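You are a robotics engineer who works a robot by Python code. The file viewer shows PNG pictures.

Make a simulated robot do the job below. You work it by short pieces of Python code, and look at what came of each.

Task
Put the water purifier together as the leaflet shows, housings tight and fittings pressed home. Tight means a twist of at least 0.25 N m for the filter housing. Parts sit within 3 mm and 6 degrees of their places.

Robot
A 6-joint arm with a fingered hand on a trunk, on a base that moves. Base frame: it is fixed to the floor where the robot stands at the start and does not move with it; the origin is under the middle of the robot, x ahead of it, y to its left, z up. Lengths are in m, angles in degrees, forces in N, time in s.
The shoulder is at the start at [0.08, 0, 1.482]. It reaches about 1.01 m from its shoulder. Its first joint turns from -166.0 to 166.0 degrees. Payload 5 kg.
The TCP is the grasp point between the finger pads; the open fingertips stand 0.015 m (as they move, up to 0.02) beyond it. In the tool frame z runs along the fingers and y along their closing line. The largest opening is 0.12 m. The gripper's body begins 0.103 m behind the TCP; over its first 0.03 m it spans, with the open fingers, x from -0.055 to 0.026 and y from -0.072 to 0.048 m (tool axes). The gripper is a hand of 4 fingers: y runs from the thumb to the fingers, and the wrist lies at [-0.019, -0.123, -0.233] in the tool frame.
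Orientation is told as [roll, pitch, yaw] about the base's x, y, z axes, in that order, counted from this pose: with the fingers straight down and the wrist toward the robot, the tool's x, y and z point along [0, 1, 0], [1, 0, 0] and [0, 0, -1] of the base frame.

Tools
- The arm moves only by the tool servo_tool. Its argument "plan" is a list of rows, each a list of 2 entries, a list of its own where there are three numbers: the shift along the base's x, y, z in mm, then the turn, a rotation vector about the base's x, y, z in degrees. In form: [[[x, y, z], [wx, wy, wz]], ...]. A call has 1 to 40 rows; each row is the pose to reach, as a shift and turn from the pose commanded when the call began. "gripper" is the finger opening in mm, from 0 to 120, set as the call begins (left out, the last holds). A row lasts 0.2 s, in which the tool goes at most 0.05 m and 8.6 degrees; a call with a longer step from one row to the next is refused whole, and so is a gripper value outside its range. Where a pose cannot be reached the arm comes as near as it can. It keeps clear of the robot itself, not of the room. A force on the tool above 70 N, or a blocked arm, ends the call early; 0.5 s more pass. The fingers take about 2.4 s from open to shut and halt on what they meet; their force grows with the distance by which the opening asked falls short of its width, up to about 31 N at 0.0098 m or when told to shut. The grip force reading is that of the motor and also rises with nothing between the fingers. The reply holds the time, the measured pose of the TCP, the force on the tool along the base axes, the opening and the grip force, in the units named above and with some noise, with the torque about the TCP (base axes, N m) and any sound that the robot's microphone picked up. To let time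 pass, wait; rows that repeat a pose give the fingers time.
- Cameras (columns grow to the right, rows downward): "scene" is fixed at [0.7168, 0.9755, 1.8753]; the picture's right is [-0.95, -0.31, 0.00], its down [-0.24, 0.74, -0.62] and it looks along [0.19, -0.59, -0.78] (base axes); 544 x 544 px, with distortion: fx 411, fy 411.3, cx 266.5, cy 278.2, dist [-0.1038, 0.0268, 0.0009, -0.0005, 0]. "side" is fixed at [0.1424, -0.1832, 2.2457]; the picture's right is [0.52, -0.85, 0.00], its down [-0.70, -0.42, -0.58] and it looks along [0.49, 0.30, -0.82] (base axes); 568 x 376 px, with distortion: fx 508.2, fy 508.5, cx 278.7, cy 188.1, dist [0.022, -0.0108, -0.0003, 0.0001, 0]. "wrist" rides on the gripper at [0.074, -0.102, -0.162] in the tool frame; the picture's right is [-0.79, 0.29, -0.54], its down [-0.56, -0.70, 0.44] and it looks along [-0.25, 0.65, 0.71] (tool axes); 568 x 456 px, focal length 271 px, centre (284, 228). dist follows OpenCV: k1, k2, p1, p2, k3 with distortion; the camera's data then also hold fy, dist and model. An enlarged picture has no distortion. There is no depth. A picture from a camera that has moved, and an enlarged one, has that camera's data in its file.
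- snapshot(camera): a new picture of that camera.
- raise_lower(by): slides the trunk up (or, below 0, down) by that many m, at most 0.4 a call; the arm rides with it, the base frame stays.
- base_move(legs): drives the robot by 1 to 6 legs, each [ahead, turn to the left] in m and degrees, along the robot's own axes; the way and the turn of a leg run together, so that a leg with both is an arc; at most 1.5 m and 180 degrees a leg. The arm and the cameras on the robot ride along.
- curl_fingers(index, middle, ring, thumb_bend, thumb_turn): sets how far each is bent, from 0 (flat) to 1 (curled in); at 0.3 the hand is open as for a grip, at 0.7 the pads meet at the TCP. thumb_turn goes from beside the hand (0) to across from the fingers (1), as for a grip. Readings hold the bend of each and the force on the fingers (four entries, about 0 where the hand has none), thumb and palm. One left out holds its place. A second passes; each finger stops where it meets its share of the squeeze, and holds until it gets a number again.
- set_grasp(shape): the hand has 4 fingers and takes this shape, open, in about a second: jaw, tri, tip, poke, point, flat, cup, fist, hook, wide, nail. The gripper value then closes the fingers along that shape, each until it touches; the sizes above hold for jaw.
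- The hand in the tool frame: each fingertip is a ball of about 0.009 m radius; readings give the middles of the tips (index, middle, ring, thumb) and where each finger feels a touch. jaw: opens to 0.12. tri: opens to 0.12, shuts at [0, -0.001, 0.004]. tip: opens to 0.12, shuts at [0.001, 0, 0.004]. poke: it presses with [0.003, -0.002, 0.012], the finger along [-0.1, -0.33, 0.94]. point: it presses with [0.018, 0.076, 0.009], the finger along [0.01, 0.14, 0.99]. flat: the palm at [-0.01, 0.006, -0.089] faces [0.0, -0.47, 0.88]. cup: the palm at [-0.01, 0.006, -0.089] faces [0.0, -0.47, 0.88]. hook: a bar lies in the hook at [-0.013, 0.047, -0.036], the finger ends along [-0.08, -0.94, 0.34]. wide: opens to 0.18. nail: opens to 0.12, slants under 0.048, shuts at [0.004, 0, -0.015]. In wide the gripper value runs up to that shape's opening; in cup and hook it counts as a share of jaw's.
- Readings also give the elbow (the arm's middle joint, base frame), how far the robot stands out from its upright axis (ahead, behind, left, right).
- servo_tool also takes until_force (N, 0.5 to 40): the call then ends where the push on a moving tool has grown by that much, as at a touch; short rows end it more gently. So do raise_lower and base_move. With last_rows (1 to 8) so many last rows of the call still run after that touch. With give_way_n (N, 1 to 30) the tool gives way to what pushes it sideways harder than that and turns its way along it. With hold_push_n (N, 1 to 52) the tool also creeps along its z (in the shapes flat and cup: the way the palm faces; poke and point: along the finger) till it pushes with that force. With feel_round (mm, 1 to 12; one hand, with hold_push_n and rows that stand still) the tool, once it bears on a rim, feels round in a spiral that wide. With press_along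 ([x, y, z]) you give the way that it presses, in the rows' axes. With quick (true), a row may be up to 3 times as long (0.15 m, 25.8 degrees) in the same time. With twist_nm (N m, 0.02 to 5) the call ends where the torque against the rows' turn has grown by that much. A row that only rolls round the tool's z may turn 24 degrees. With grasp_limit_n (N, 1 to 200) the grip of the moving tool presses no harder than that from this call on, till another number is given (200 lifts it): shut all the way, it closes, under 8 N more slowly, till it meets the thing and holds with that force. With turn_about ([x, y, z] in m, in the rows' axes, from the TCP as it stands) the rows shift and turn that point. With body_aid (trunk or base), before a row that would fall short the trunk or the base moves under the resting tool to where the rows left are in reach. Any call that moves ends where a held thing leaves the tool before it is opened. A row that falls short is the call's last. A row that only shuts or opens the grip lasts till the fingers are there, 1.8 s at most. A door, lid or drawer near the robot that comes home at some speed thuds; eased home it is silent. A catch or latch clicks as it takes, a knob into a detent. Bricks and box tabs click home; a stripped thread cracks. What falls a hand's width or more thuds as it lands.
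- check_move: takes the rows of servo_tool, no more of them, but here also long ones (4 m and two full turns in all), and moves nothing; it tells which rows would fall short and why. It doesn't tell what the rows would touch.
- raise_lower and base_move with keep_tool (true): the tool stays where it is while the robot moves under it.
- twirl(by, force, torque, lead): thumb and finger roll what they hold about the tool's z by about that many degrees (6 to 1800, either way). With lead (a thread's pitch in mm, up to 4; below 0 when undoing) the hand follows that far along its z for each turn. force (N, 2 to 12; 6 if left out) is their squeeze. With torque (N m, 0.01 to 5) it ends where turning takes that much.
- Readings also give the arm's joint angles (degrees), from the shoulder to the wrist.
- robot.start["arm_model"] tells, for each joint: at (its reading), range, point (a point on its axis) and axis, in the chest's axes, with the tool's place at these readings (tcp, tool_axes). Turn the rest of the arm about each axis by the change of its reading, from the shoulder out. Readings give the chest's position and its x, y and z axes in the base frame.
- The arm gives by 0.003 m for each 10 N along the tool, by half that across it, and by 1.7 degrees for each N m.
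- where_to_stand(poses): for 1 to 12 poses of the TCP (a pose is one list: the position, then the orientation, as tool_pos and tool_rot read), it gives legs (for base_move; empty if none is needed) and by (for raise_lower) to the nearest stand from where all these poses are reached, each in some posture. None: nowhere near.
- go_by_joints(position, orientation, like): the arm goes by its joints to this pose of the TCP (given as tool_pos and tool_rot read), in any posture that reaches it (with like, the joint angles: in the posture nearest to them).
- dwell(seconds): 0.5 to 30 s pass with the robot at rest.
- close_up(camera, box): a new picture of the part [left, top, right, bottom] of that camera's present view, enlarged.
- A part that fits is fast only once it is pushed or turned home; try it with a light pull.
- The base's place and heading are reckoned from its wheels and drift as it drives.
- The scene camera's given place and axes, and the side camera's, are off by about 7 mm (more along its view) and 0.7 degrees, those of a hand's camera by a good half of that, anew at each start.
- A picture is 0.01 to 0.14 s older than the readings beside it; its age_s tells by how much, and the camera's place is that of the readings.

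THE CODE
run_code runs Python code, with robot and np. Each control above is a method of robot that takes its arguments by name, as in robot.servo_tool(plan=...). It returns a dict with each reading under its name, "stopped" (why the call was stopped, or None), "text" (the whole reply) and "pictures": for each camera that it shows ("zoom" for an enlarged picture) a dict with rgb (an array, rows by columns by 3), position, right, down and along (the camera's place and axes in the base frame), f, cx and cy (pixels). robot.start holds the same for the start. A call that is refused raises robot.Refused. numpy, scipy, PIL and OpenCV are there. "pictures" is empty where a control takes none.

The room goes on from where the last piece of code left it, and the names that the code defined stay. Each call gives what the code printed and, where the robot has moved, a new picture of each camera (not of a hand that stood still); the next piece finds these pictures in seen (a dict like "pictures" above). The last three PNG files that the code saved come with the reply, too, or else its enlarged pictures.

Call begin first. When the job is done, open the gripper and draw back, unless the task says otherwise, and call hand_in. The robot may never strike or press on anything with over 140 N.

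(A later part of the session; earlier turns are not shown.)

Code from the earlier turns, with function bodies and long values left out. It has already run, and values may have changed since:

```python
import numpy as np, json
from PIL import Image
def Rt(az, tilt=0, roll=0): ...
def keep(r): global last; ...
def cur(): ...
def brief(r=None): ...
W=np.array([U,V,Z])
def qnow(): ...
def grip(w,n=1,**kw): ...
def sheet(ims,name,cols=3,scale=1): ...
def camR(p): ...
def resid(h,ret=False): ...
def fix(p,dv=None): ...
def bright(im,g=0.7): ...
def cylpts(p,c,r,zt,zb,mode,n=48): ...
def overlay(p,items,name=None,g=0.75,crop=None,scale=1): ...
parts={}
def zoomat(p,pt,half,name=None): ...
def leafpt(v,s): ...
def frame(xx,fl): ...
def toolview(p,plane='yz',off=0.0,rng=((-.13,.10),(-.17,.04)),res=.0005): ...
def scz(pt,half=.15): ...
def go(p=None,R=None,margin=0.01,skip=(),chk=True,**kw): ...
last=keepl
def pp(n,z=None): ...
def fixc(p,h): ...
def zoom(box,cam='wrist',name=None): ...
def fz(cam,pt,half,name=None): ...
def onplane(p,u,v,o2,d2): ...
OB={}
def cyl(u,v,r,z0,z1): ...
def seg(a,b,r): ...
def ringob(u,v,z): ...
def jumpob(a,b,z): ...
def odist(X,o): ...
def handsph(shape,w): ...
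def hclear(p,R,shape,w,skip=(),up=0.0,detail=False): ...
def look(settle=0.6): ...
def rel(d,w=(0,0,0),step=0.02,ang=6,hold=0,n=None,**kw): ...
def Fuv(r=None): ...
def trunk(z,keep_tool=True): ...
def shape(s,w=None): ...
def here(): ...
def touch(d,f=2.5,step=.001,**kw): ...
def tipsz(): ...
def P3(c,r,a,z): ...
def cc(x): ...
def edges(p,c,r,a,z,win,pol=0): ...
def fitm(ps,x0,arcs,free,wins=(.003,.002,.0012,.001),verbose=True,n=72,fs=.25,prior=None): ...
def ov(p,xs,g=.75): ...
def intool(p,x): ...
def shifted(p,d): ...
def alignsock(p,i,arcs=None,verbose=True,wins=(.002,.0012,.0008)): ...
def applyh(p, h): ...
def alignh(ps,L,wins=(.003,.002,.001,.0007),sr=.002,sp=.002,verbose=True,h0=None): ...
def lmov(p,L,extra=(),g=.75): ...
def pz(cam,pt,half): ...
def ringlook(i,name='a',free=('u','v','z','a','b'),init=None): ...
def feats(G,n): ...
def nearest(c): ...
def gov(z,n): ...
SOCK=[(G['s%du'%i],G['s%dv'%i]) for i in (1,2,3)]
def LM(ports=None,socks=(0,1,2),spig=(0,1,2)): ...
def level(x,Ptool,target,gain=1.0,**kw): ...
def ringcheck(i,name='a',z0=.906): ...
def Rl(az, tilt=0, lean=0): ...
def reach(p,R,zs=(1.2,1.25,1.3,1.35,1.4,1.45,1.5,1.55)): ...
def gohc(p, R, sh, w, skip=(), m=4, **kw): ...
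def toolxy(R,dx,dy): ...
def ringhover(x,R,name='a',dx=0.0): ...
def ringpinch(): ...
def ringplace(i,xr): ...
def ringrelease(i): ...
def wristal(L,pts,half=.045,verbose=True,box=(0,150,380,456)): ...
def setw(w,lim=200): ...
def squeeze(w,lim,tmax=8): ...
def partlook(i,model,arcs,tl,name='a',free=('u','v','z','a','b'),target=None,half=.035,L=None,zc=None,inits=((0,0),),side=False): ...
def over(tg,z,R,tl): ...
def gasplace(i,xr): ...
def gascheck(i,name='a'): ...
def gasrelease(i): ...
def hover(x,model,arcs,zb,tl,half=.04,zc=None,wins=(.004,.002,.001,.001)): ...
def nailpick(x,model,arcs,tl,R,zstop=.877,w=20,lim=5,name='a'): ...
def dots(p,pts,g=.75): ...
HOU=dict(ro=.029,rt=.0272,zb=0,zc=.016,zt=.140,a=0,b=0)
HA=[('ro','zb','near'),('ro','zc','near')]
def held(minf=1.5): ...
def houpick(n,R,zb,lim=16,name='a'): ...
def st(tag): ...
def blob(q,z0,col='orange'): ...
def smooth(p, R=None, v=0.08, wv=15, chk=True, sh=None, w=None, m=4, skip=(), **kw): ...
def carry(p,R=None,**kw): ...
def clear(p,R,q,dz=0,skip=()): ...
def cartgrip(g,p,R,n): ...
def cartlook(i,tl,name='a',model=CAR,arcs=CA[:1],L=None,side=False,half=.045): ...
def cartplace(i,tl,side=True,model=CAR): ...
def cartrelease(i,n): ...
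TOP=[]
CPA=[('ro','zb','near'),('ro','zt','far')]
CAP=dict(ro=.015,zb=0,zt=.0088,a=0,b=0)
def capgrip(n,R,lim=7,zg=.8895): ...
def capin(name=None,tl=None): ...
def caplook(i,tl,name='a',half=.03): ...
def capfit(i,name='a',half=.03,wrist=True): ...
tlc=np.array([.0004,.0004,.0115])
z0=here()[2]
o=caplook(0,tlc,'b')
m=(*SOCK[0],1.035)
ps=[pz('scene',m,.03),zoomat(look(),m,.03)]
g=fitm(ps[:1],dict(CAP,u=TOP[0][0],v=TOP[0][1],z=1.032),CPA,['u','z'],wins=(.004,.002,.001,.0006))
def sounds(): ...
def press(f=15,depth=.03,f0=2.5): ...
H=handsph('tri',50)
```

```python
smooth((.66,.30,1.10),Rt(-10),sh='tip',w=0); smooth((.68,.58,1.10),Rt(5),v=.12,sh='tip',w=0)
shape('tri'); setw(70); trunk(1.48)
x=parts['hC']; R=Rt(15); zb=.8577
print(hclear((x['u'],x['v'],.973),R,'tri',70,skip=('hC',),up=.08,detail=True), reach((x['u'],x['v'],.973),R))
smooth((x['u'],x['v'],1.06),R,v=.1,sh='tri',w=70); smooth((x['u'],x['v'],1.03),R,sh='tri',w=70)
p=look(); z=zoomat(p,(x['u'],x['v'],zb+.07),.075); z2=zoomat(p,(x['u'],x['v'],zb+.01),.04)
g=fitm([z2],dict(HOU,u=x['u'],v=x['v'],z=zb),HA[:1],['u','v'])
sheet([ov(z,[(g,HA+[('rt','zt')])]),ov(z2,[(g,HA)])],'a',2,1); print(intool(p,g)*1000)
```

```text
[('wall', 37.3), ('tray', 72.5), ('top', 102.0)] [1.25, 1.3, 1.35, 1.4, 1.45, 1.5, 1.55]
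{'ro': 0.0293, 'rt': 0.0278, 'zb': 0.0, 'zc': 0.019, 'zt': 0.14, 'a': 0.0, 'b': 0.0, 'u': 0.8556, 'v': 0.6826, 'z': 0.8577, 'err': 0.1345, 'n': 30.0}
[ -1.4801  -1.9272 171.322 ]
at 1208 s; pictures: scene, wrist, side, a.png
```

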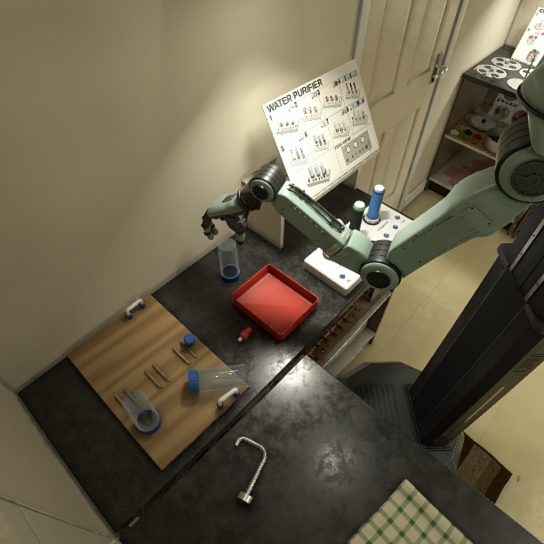

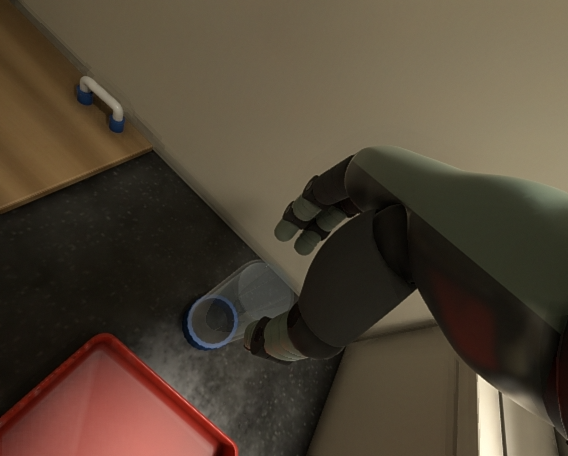

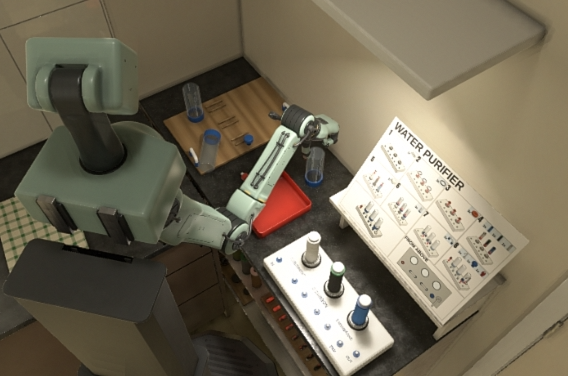

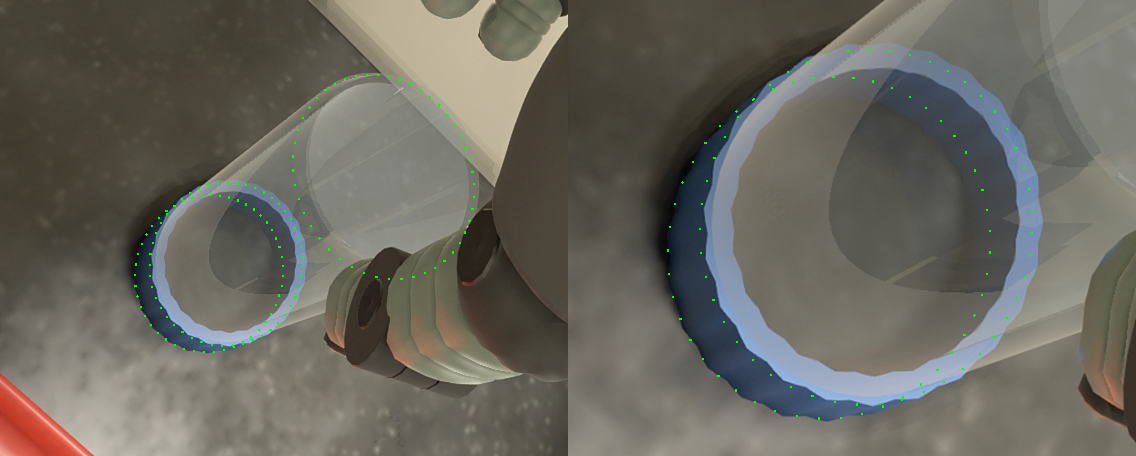

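```python
HA2=[('ro','zb','near'),('ro','zc','all'),('ri','zc','all')]
g=fitm([z2],dict(g,ri=.0252,zc=.021),HA2,['u','v','zc','ri','ro'],wins=(.002,.0015,.001))
HOU2=dict(HOU,ro=g['ro'],ri=g['ri'],zc=g['zc'])
def hougrip(g,p,R,n,zb,depth=.027,lim=18):
    d=np.array([g['u'],g['v'],zb+.1425-depth])-p['P']-toolxy(R,0,-.001); print('corr',(d*1000).round(1)); assert np.linalg.norm(d[:2])<.008
    rel([d[0],d[1],0],n=1); rel([0,0,d[2]],step=.007,until_force=3); assert not last['stopped']
    squeeze(0,4); squeeze(0,10); squeeze(0,lim); print(last['touch'])
    p=look(); z=zoomat(p,(g['u'],g['v'],zb+.01),.04)
    g0=fitm([z],dict(g,z=zb),HA2,['u','v'],wins=(.003,.002,.001),verbose=False); tl=intool(p,g0); print('bottom in tool',tl*1000,g0['err'])
    rel([0,0,.006],step=.002); keep(robot.dwell(seconds=2)); held(); del OB[n]; brief()
    p=look(); c=p['P']+(W@p['R'])@tl; z1=zoomat(p,c+[0,0,.01],.04)
    g1=fitm([z1],dict(g0,u=c[0],v=c[1],z=c[2]),HA2,['u','v'],wins=(.003,.002,.001),verbose=False); tl=intool(p,g1); print('lifted',tl*1000,g1['err'])
    sheet([ov(z,[(g0,HA2)]),ov(z1,[(g1,HA2)])],'a',2,.8)
    return tl
tlh=hougrip(g,p,R,'hC',zb)
```

```text
{'ro': 0.0295, 'rt': 0.0278, 'zb': 0.0, 'zc': 0.0219, 'zt': 0.14, 'a': 0.0, 'b': 0.0, 'u': 0.8558, 'v': 0.6826, 'z': 0.8577, 'ri': 0.0251, 'err': 0.0832, 'n': 173.0}
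corr [  0.   -1.1 -55.8]
t 1213.4 uvz [0.8561 0.6819 0.9733] rot [0.0, -0.2, -10.9] F [0.6, 0.0, 0.3] T [0.01, -0.05, 0.02] w 0.0495 g 4.0 ff [1.7, 2.5, 0.0, 0.0, 4.1, 0.1] stop None
[[12.0, 31.3, 4.4], [0.1, -39.6, 4.8]]
t 1214.5 uvz [0.8561 0.6827 0.9745] rot [0.0, -0.1, -10.9] F [1.1, 0.1, 0.1] T [-0.02, 0.0, -0.02] w 0.0495 g 10.4 ff [4.7, 5.3, 0.0, 0.0, 9.8, 0.0] stop None
[[11.4, 31.8, 5.1], [0.8, -38.9, 2.0]]
t 1216.1 uvz [0.856  0.6827 0.9747] rot [0.0, -0.1, -10.9] F [0.1, 0.6, 0.2] T [-0.01, -0.01, 0.03] w 0.047 g 17.8 ff [7.5, 8.5, 0.0, 0.1, 17.5, 0.0] stop None
[[12.2, 30.2, 4.5], [1.2, -36.9, 3.7]]
[[0.0089, 0.0261, 0.0052], [-0.0097, 0.0252, 0.0042], None, [0.0011, -0.0296, 0.0042]]
bottom in tool [  0.0177  -1.8281 115.0587] 0.19377251894895067
t 1219.7 uvz [0.8551 0.6825 0.9794] rot [0.0, -0.1, -10.9] F [0.9, -0.9, -1.5] T [0.01, 0.0, -0.02] w 0.0467 g 18.0 ff [8.4, 9.5, 0.0, 0.1, 17.5, 0.0] stop None
lifted [  1.7103  -2.3388 115.069 ] 0.22402536236393256
at 1220 s; pictures: scene, wrist, side, a.png
```

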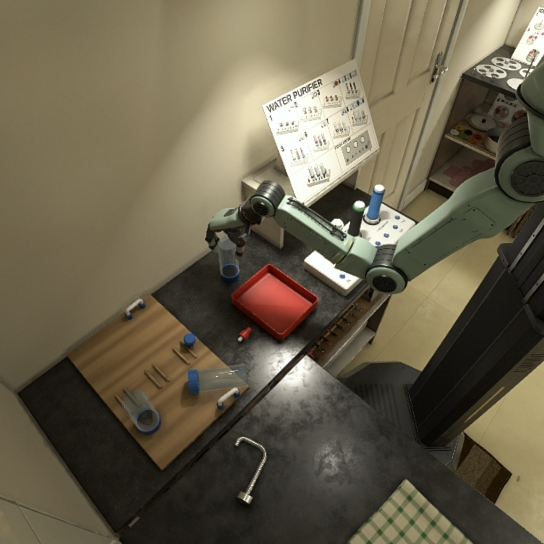

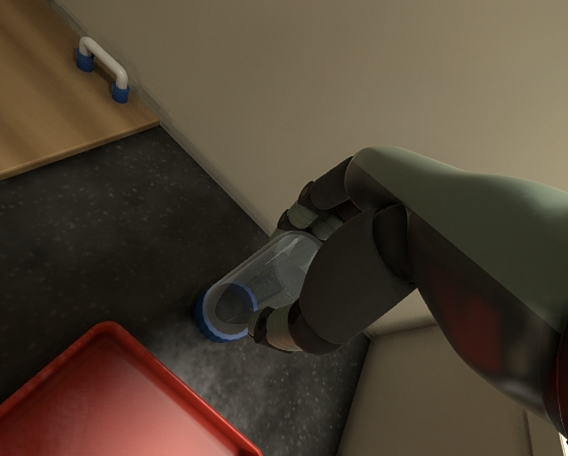

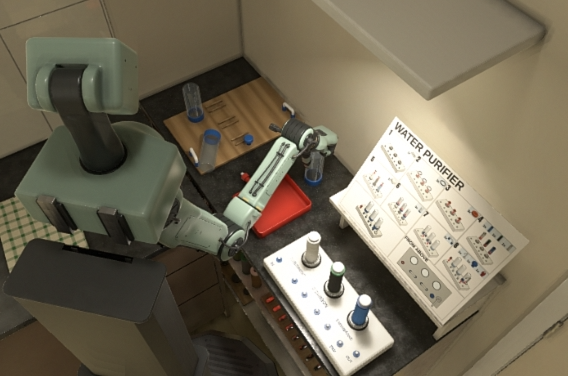

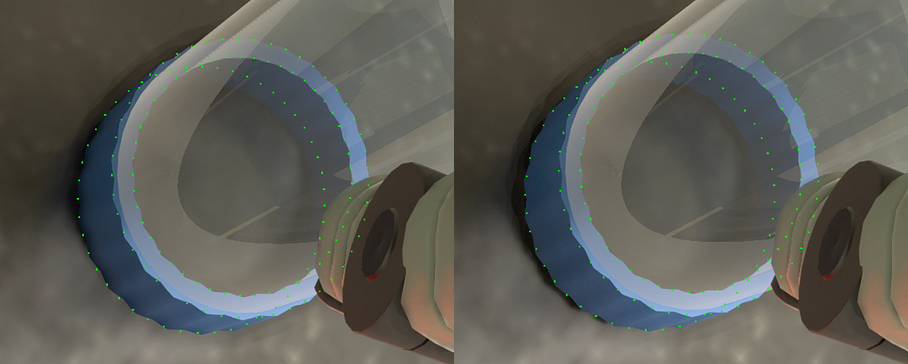

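```python
def houin(tl=None):
    tl=tlh if tl is None else tl
    p=look(); c=p['P']+(W@p['R'])@tl; z1=zoomat(p,c+[0,0,.01],.04)
    g1=fitm([z1],dict(HOU2,u=c[0],v=c[1],z=c[2]),HA2,['u','v','z'],wins=(.003,.002,.001),verbose=False); t=intool(p,g1); print('in tool',(t*1000).round(1),round(g1['err'],2),'w',last['width'],last['finger forces'])
    return t
carry((here()[0],here()[1],1.0),v=.04); houin()
carry((.82,.68,1.03),v=.05); houin()
trunk(1.555); held()
carry((.70,.64,1.06),Rt(5),v=.06,sh='tri',w=48); houin()
carry((.69,.60,1.172),Rt(0),v=.06,sh='tri',w=48); houin(); print(qnow())
```

```text
in tool [  2.2  -2.2 115.8] 0.18 w 0.0471 [9.4, 9.5, 0.0, 0.0, 18.0, 0.1]
in tool [  0.9  -1.9 116. ] 0.17 w 0.0461 [8.9, 9.9, 0.0, 0.0, 17.4, 0.2]
in tool [  0.1  -1.7 115.8] 0.18 w 0.0462 [8.5, 9.4, 0.0, 0.0, 17.7, 0.0]
in tool [ -0.5  -1.8 116. ] 0.19 w 0.0461 [8.4, 10.0, 0.0, 0.0, 18.0, 0.0]
[  23.5    5.5    0.   138.8  -13.3 -108.5   13.1]
at 1233 s; pictures: scene, wrist, side, 1847_zoom.png, 1853_zoom.png, 1858_zoom.png
```

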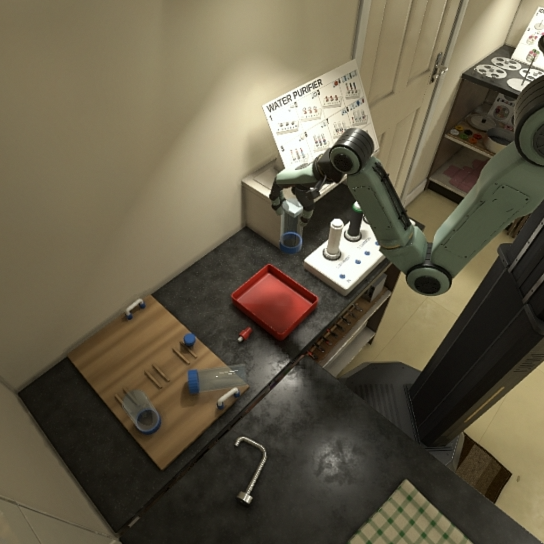

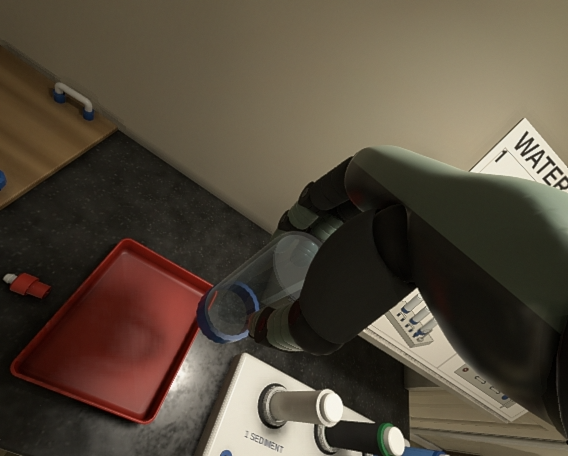

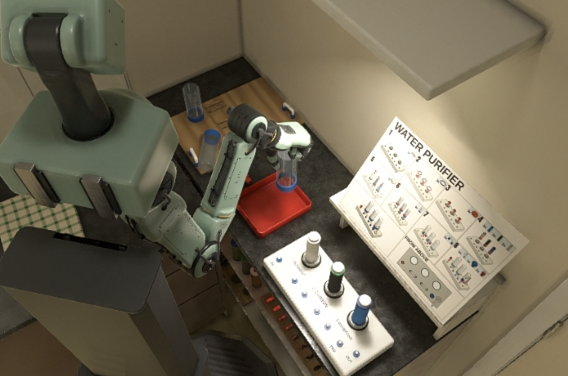

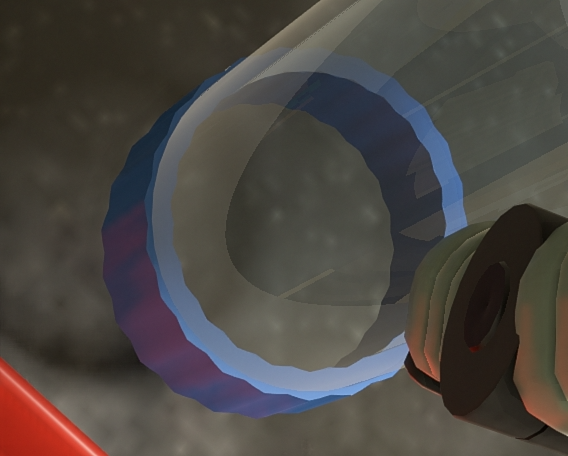

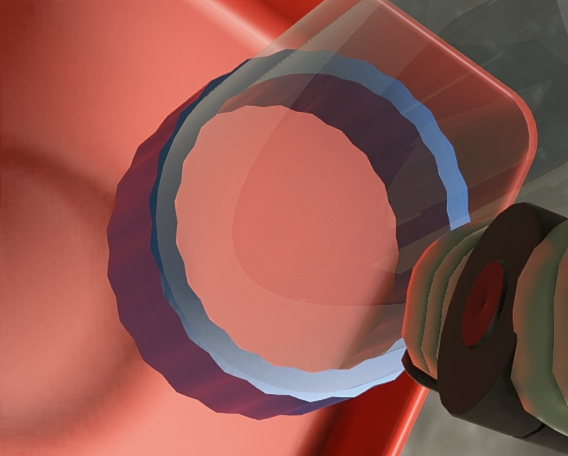

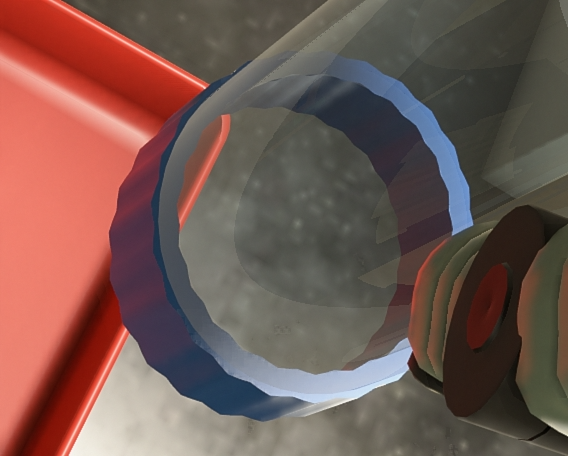

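```python
carry((.675,.42,1.172),Rt(-8),v=.06,sh='tri',w=48)
R=Rt(-20); tlh=houin(); t=over(SOCK[2],1.054,R,tlh)
carry(t,R,v=.06,sh='tri',w=48)
def houlook(i,name='a',half=.045,L=None):
    global tlh
    p0=here()+(W@cur()[1])@tlh; c=(p0[0],p0[1],p0[2]+.005)
    if L is None: p=look(); z=zoomat(p,c,half); P=p['P']
    else: P,(z,),full,p=wristal(L,[c],half=half)
    ps=[z,pz('scene',c,half*1.2),pz('side',c,half*1.2)]; c0=P+(W@p['R'])@tlh; xs=[]
    for q in ps:
        xs.append(fitm([q],dict(HOU2,u=c0[0],v=c0[1],z=c0[2]),HA2,['u','v'],wins=(.003,.002,.001,.0007),verbose=False))
        print('  view off',np.round([(xs[-1]['u']-SOCK[i][0])*1000,(xs[-1]['v']-SOCK[i][1])*1000],2),round(xs[-1]['err'],2),xs[-1]['n'])
    x=fitm(ps,xs[0],HA2,['u','v','z'],wins=(.002,.001,.0007),verbose=False); print('  joint',np.round([(x['u']-SOCK[i][0])*1000,(x['v']-SOCK[i][1])*1000],2),'z',round(x['z'],4),round(x['err'],2),'pred',((c0[:2]-SOCK[i])*1000).round(1),round(c0[2],4),'tool-axis off',((P[:2]+toolxy(p['R'],0,-.002)[:2]-SOCK[i])*1000).round(1))
    sheet([ov(q,[(xs[k],HA2)]) for k,q in enumerate(ps)],name,3,.85)
    return xs,x
xs,xj=houlook(2); brief()
```

```text
in tool [ -0.4  -1.8 115.9] 0.19 w 0.0461 [8.4, 10.0, 0.0, 0.0, 17.9, 0.1]
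  view off [-0.52 -0.79] 0.19 169
  view off [ 0.63 -1.33] 0.13 178
  view off [-0.36  0.15] 0.14 172
  joint [-0.67 -0.19] z 1.0542 0.21 pred [-0.5 -0.7] 1.0532 tool-axis off [-0.7 -0.6]
t 1243.0 uvz [0.6636 0.2016 1.171 ] rot [0.1, 0.0, -45.9] F [0.2, -0.5, -0.6] T [0.0, -0.02, 0.0] w 0.0461 g 17.3 ff [8.4, 9.9, 0.0, 0.0, 17.8, 0.0] stop None
at 1243 s; pictures: scene, wrist, side, a.png
```

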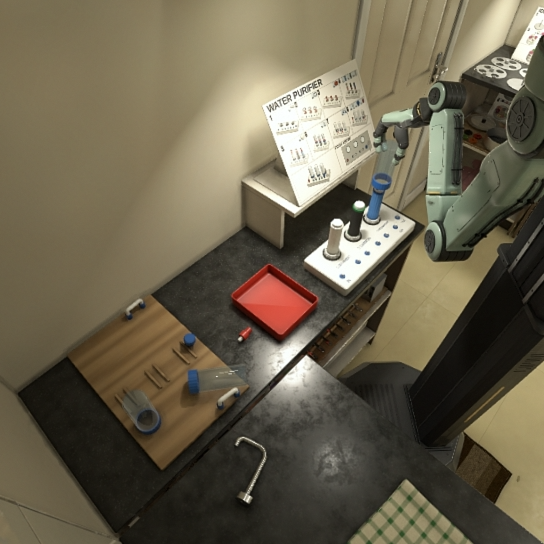

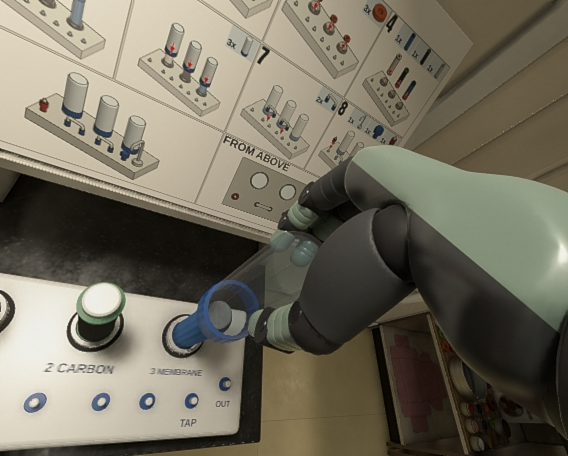

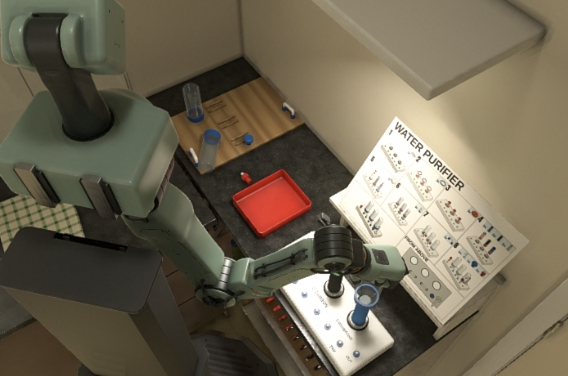

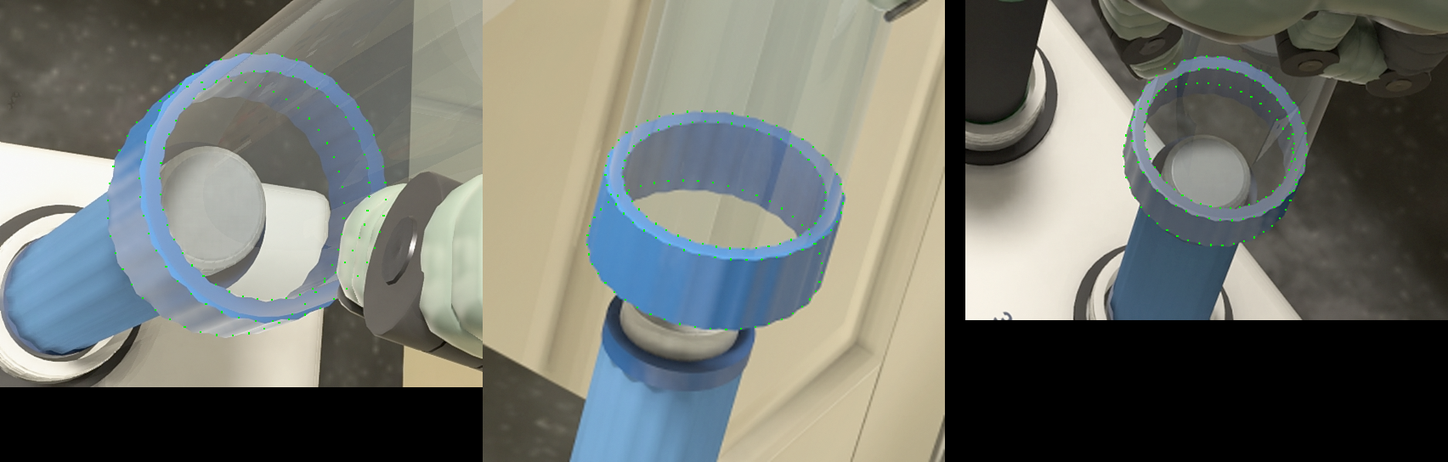

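```python
rel([.0005,.0004,0],n=1)
r=rel([0,0,-.10],step=.005,until_force=3); brief(); assert not r['stopped']
tlh=houin()
R=Rt(15); carry(over(SOCK[2],.95,R,tlh),R,wv=15)
r=rel([0,0,-.025],step=.004,until_force=3); brief(); assert not r['stopped']
tlh=houin()
xs,xj=houlook(2,L=LM(socks=[],spig=[])); print(qnow())
```

```text
t 1247.9 uvz [0.6646 0.2022 1.0703] rot [0.1, 0.1, -45.9] F [0.9, 0.7, -1.2] T [0.02, 0.0, -0.01] w 0.0461 g 17.2 ff [9.2, 10.2, 0.1, 0.0, 17.3, 0.0] stop None
in tool [  0.5  -1.6 116.2] 0.22 w 0.0456 [9.2, 8.9, 0.1, 0.1, 17.4, 0.0]
t 1253.3 uvz [0.6641 0.2006 1.0407] rot [0.0, 0.1, -10.6] F [-0.5, 0.0, -0.7] T [0.0, 0.0, -0.02] w 0.0463 g 18.3 ff [9.8, 9.1, 0.0, 0.0, 17.6, 0.1] stop None
in tool [  0.4  -2.4 114.9] 0.22 w 0.0463 [9.8, 9.2, 0.0, 0.0, 17.6, 0.1]
align mm [-0.4  -1.86 -0.98] deg [-0.12  0.07  0.01] err 0.16 194
  view off [-0.28 -1.71] 0.21 133
  view off [-0.48 -0.03] 0.2 134
  view off [ 1.19 -1.02] 0.29 62
  joint [ 0.26 -1.71] z 0.9245 0.21 pred [-0.5 -1.7] 0.9261 tool-axis off [ 0.1 -2.1]
[ 94.4   8.    0.  108.6  33.1 -97.3 -54.4]
at 1255 s; pictures: scene, wrist, side, a.png
```

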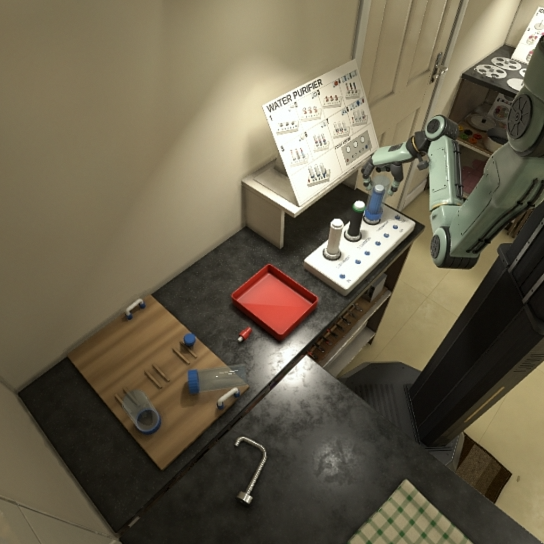

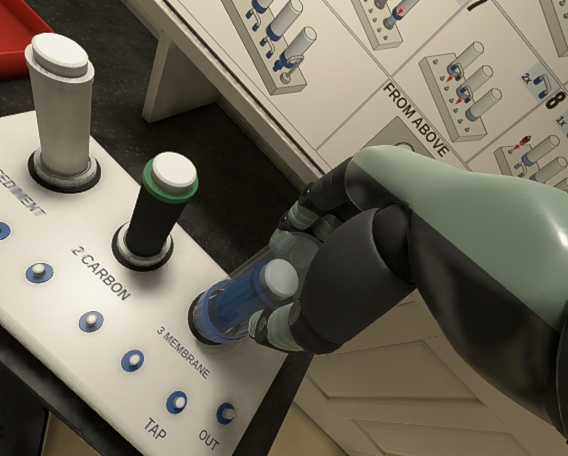

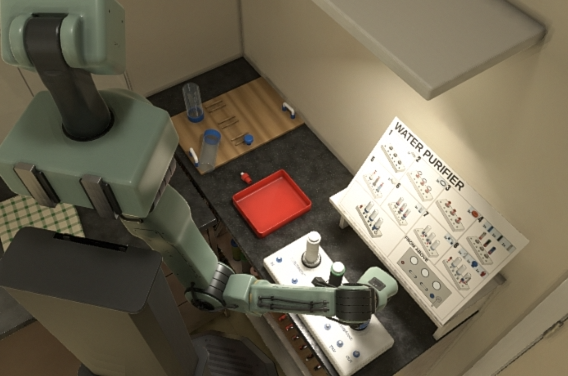

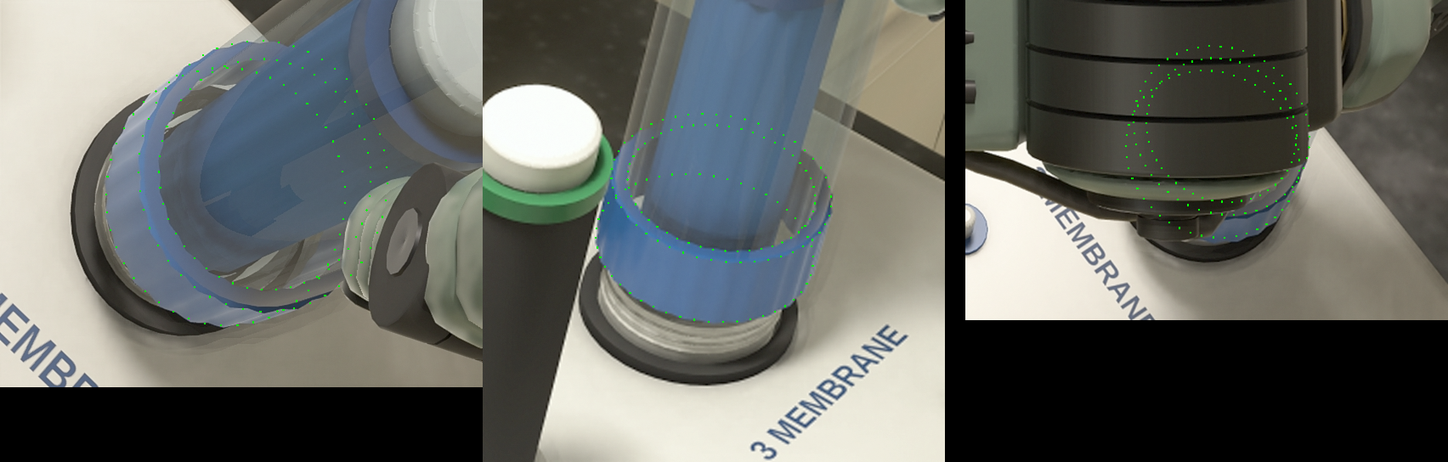

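```python
rel([.0003,.0011,-.002],n=1)
touch([0,0,-.02],f=3,step=.0007); keep(robot.dwell(seconds=.5)); brief(); print(last['mean force'],sounds(),'bottom z',here()[2]-.1155)
xs,xj=houlook(2,L=LM(socks=[],spig=[]))
```

```text
t 1258.8 uvz [0.6636 0.2033 1.0322] rot [0.0, 0.0, -10.6] F [-0.9, 2.5, 0.4] T [0.03, -0.06, 0.01] w 0.0461 g 18.5 ff [9.7, 9.3, 0.0, 0.1, 18.0, 0.0] stop None
[-0.61, 1.65, 0.64] [] bottom z 0.9167
align mm [-0.09  0.66 -1.01] deg [-0.02  0.05 -0.01] err 0.16 192
  view off [-0.62 -0.25] 0.15 128
  view off [-0.84  1.63] 0.15 139
  view off [-0.29 -0.52] 0.25 80
  joint [ 0.07 -0.32] z 0.9153 0.19 pred [-0.9  0. ] 0.9171 tool-axis off [-0.5 -0.3]
at 1259 s; pictures: scene, wrist, side, a.png
```

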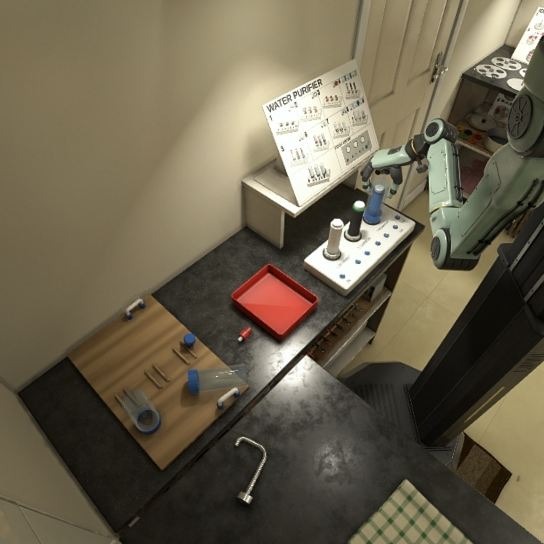

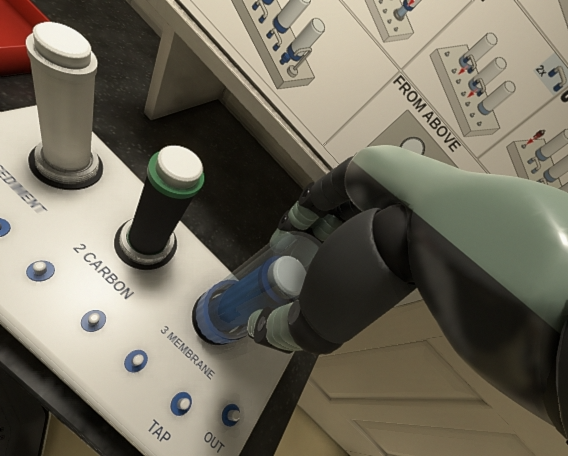

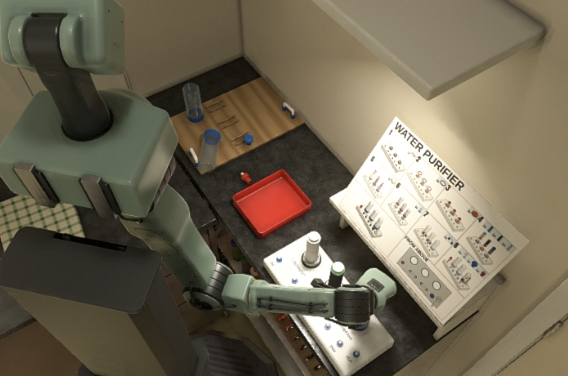

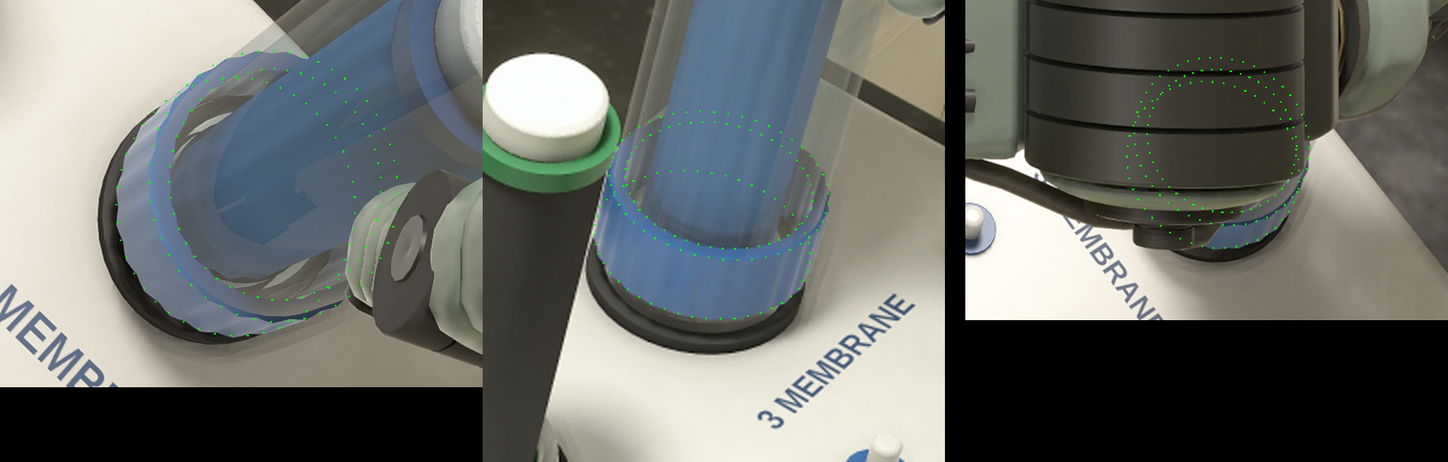

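```python
def azim():
    y=(W@cur()[1])[:,1]; return np.degrees(np.arctan2(y[1],y[0]))
def tq(sec=.8):
    ts=[]
    keep(robot.dwell(seconds=sec)); ts.append(last['torque'])
    return W@np.array(last['mean force']), W@np.mean(ts,0)
def turn(deg,step=3,push=4,tw=.15,ax=(0,-.002),**kw):
    n=int(np.ceil(abs(deg)/step)); R_=cur()[1]
    rows=[[[0,0,0],[0,0,deg*k/n]] for k in range(1,n+1)]
    c=R_@np.array([ax[0],ax[1],0]); a0=azim(); z0=here()[2]
    if push: kw['hold_push_n']=push
    r=keep(robot.servo_tool(plan=rows,twist_nm=tw,turn_about=c.tolist(),**kw)); s=sounds()
    print('az %.1f -> %.1f  z %.4f -> %.4f'%(a0,azim(),z0,here()[2]),'F',Fuv(),'Tz',last['torque'][2],'w',last['width'],s,r['stopped'],[k for k in r if k.startswith('out of reach')])
    return r
touch([0,0,-.004],f=5,step=.0005); brief()
r=turn(-30); print(r['text']); print(tq())
```

```text
t 1261.7 uvz [0.6636 0.2035 1.0318] rot [-0.1, 0.0, -10.7] F [0.8, 1.1, 1.1] T [-0.01, -0.03, -0.05] w 0.0474 g 17.3 ff [9.0, 10.0, 0.1, 0.1, 17.7, 0.0] stop stopped in row 8: the force on the tool changed by as much as was asked; the commanded pose now lies on the row's line, as far along as the tool got
az 15.0 -> -14.9  z 1.0318 -> 1.0316 F [1.5921 1.765  2.6   ] Tz 0.06 w 0.0467 [] None []
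clock: 1264.0
tool_pos: [0.6851, -0.1064, 1.0316]
tool_rot: [-0.1, 0.0, -40.6]
ft_force: [2.2, 0.9, 2.6]
torque: [-0.01, 0.02, 0.06]
width: 0.0467
grip_force: 17.6
shape: tri
bend: [0.56, 0.55, 1.0, 0.54, 1.0]
finger forces: [10.1, 10.0, 0.1, 0.0, 17.9, 0.1]
fingertips: [[0.0108, 0.0304, 0.0042], [-0.0102, 0.0311, 0.0046], [-0.0323, -0.0043, -0.0784], [0.0001, -0.0371, 0.0045]]
touch: [[0.009, 0.0249, 0.0032], [-0.0103, 0.025, 0.0047], -, [0.0013, -0.0299, 0.004]]
joint angles: [89.1, 0.3, 0.0, 116.1, 17.2, -83.4, -26.0]
elbow: [0.4694, 0.2614, 1.1515]
joints allow a turn about the tool's z of: [100.0, -70.0]
trunk travel left (down, up): [-0.834, 0.006]
robot x, y, heading: [0.3788, 0.2735, 19.6]
stands out: [0.296, 0.296, 0.338, 0.535]
chest position: [0.3791, 0.273, 1.5551]
chest axes: [[0.9433, 0.332, -0.0003], [-0.332, 0.9433, -0.0004], [0.0001, 0.0004, 1.0]]
(array([1.0709, 1.9026, 2.25  ]), array([0.014, 0.04 , 0.03 ]))
at 1265 s; pictures: scene, wrist, side
```

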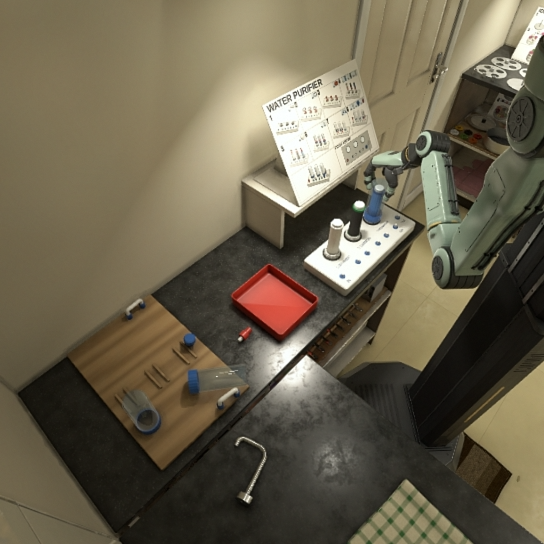

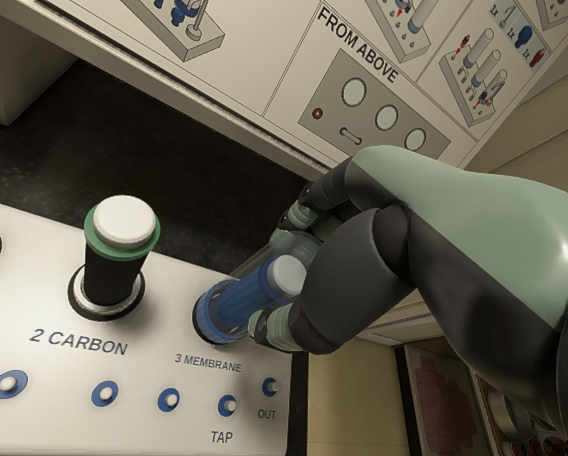

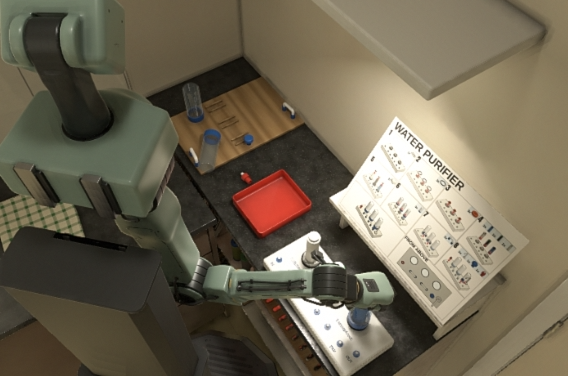

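```python
r=turn(-50); print(tq())
z0=here()[2]; touch([0,0,.004],f=5,step=.0005); brief(); print(tq(),here()[2]-z0)
xs,xj=houlook(2,L=LM(socks=[],spig=[]))
```

```text
az -14.9 -> -64.9  z 1.0316 -> 1.0321 F [1.6422 2.1221 2.2   ] Tz 0.04 w 0.0466 [] None []
(array([2.3461, 2.8271, 3.26  ]), array([0.018 , 0.0087, 0.04  ]))
t 1271.3 uvz [0.6625 0.2003 1.0326] rot [0.1, 0.1, -90.6] F [2.2, 0.3, -3.3] T [-0.01, 0.0, 0.0] w 0.0465 g 17.8 ff [9.8, 9.0, 0.1, 0.1, 17.5, 0.0] stop None
(array([ 0.8582,  1.1455, -4.65  ]), array([ 0.0184,  0.031 , -0.03  ])) -0.00029999999999996696
align mm [ 0.65 -0.35  0.33] deg [ 0.03 -0.04 -0.14] err 0.16 100
  view off [-0.37  0.05] 0.21 140
  view off [-0.88  1.8 ] 0.16 141
  view off [-0.48 -0.56] 0.18 142
  joint [-0.13 -0.24] z 0.9149 0.23 pred [-0.3  0.6] 0.9167 tool-axis off [-0.4 -0.2]
at 1273 s; pictures: scene, wrist, side, a.png
```

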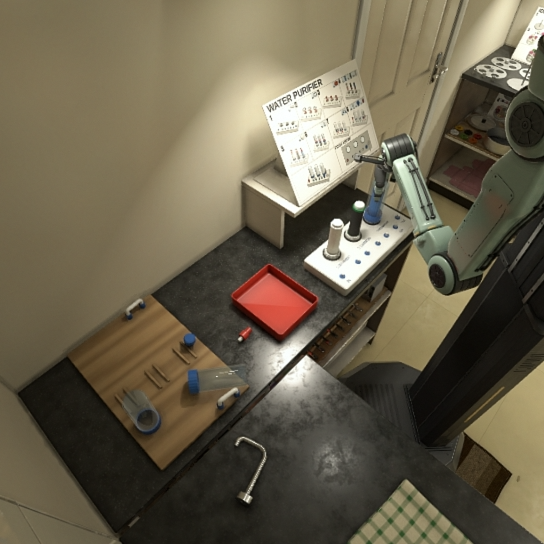

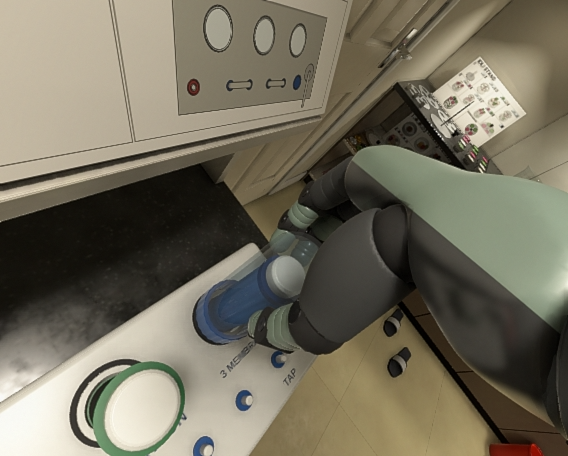

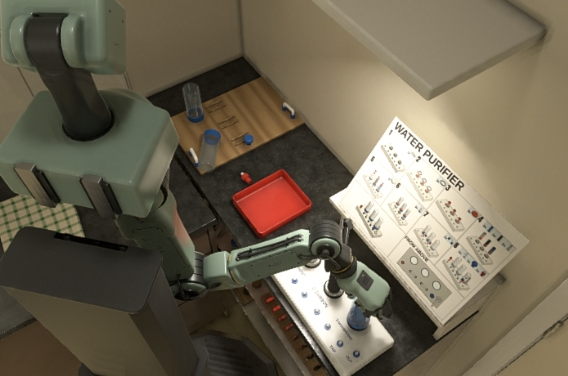

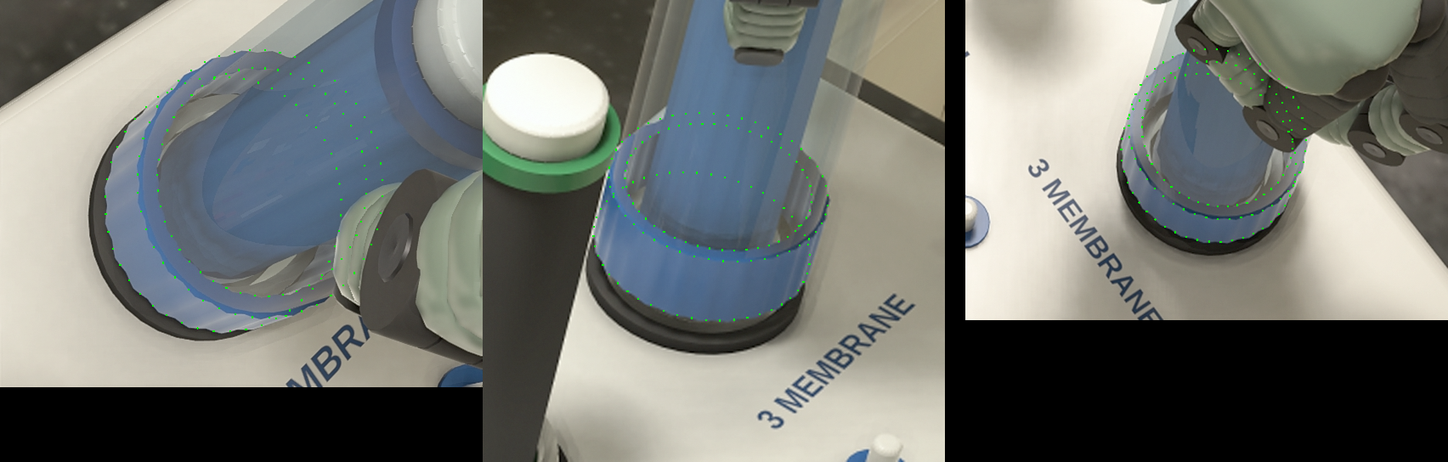

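```python
HZ={2:.9149}
def houz(i,name=None):
    c=(*SOCK[i],HZ[i]+.01); q=pz('scene',c,.05)
    g=fitm([q],dict(HOU2,u=SOCK[i][0]-.0004,v=SOCK[i][1]+.0003,z=HZ[i]),[('ro','zc','all'),('ri','zc','all')],['u','z'],wins=(.002,.0012,.0008),verbose=False); HZ[i]=g['z']
    if name: Image.fromarray(ov(q,[(g,HA2)])).save(name+'.png')
    return round(g['z'],4),round(g['err'],2)
HOFF={2:np.array([.0005,.0005])}
def regrip(i,az,lim=16,z=None):
    z=here()[2] if z is None else z
    grip(62,3,grasp_limit_n=200); setw(62); R=Rt(az); t=over(np.array(SOCK[i])+HOFF[i],z,R,(0,-.002,0))
    smooth(t,R,wv=40,sh='tri',w=62,skip=(['white','green','blue'][i],))
    grip(0,1,grasp_limit_n=8); w0=1
    for _ in range(8):
        if last['grip_force']>5 and abs(last['width']-w0)<.0006: break
        w0=last['width']; keep(robot.dwell(seconds=.5))
    grip(0,2,grasp_limit_n=lim); keep(robot.dwell(seconds=.5)); print('  grip',last['width'],last['finger forces'],'F',(W@np.array(last['mean force'])).round(1))
print(houz(2))
rel([0,0,-.0008],n=1)
for k in range(3):
    regrip(2,25); r=turn(-90,step=4,tw=.15); print(houz(2,'a'))
    if r['stopped']: break
```

```text
(np.float64(0.9153), 0.14)
  grip 0.0452 [6.8, 8.3, 0.0, 0.0, 15.9, 0.0] F [-0.1  1.   0.3]
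az 24.9 -> -64.9  z 1.0337 -> 1.0311 F [-0.9748 -2.3558  5.6   ] Tz 0.03 w 0.0452 [] None []
(np.float64(0.9145), 0.15)
  grip 0.0466 [8.1, 7.8, 0.0, 0.1, 16.8, 0.0] F [-0.4  0.1 -0. ]
az 25.0 -> -64.9  z 1.0280 -> 1.0277 F [ 0.7266 -5.1992  4.6   ] Tz 0.04 w 0.0452 [] None []
(np.float64(0.9137), 0.15)
  grip 0.0452 [7.6, 8.5, 0.0, 0.1, 15.3, 0.1] F [1.3 0.  0. ]
az 24.8 -> -65.1  z 1.0249 -> 1.0235 F [ 5.789  -4.6495  4.    ] Tz 0.01 w 0.0448 [] None []
(np.float64(0.913), 0.16)
at 1315 s; pictures: scene, wrist, side, a.png
```

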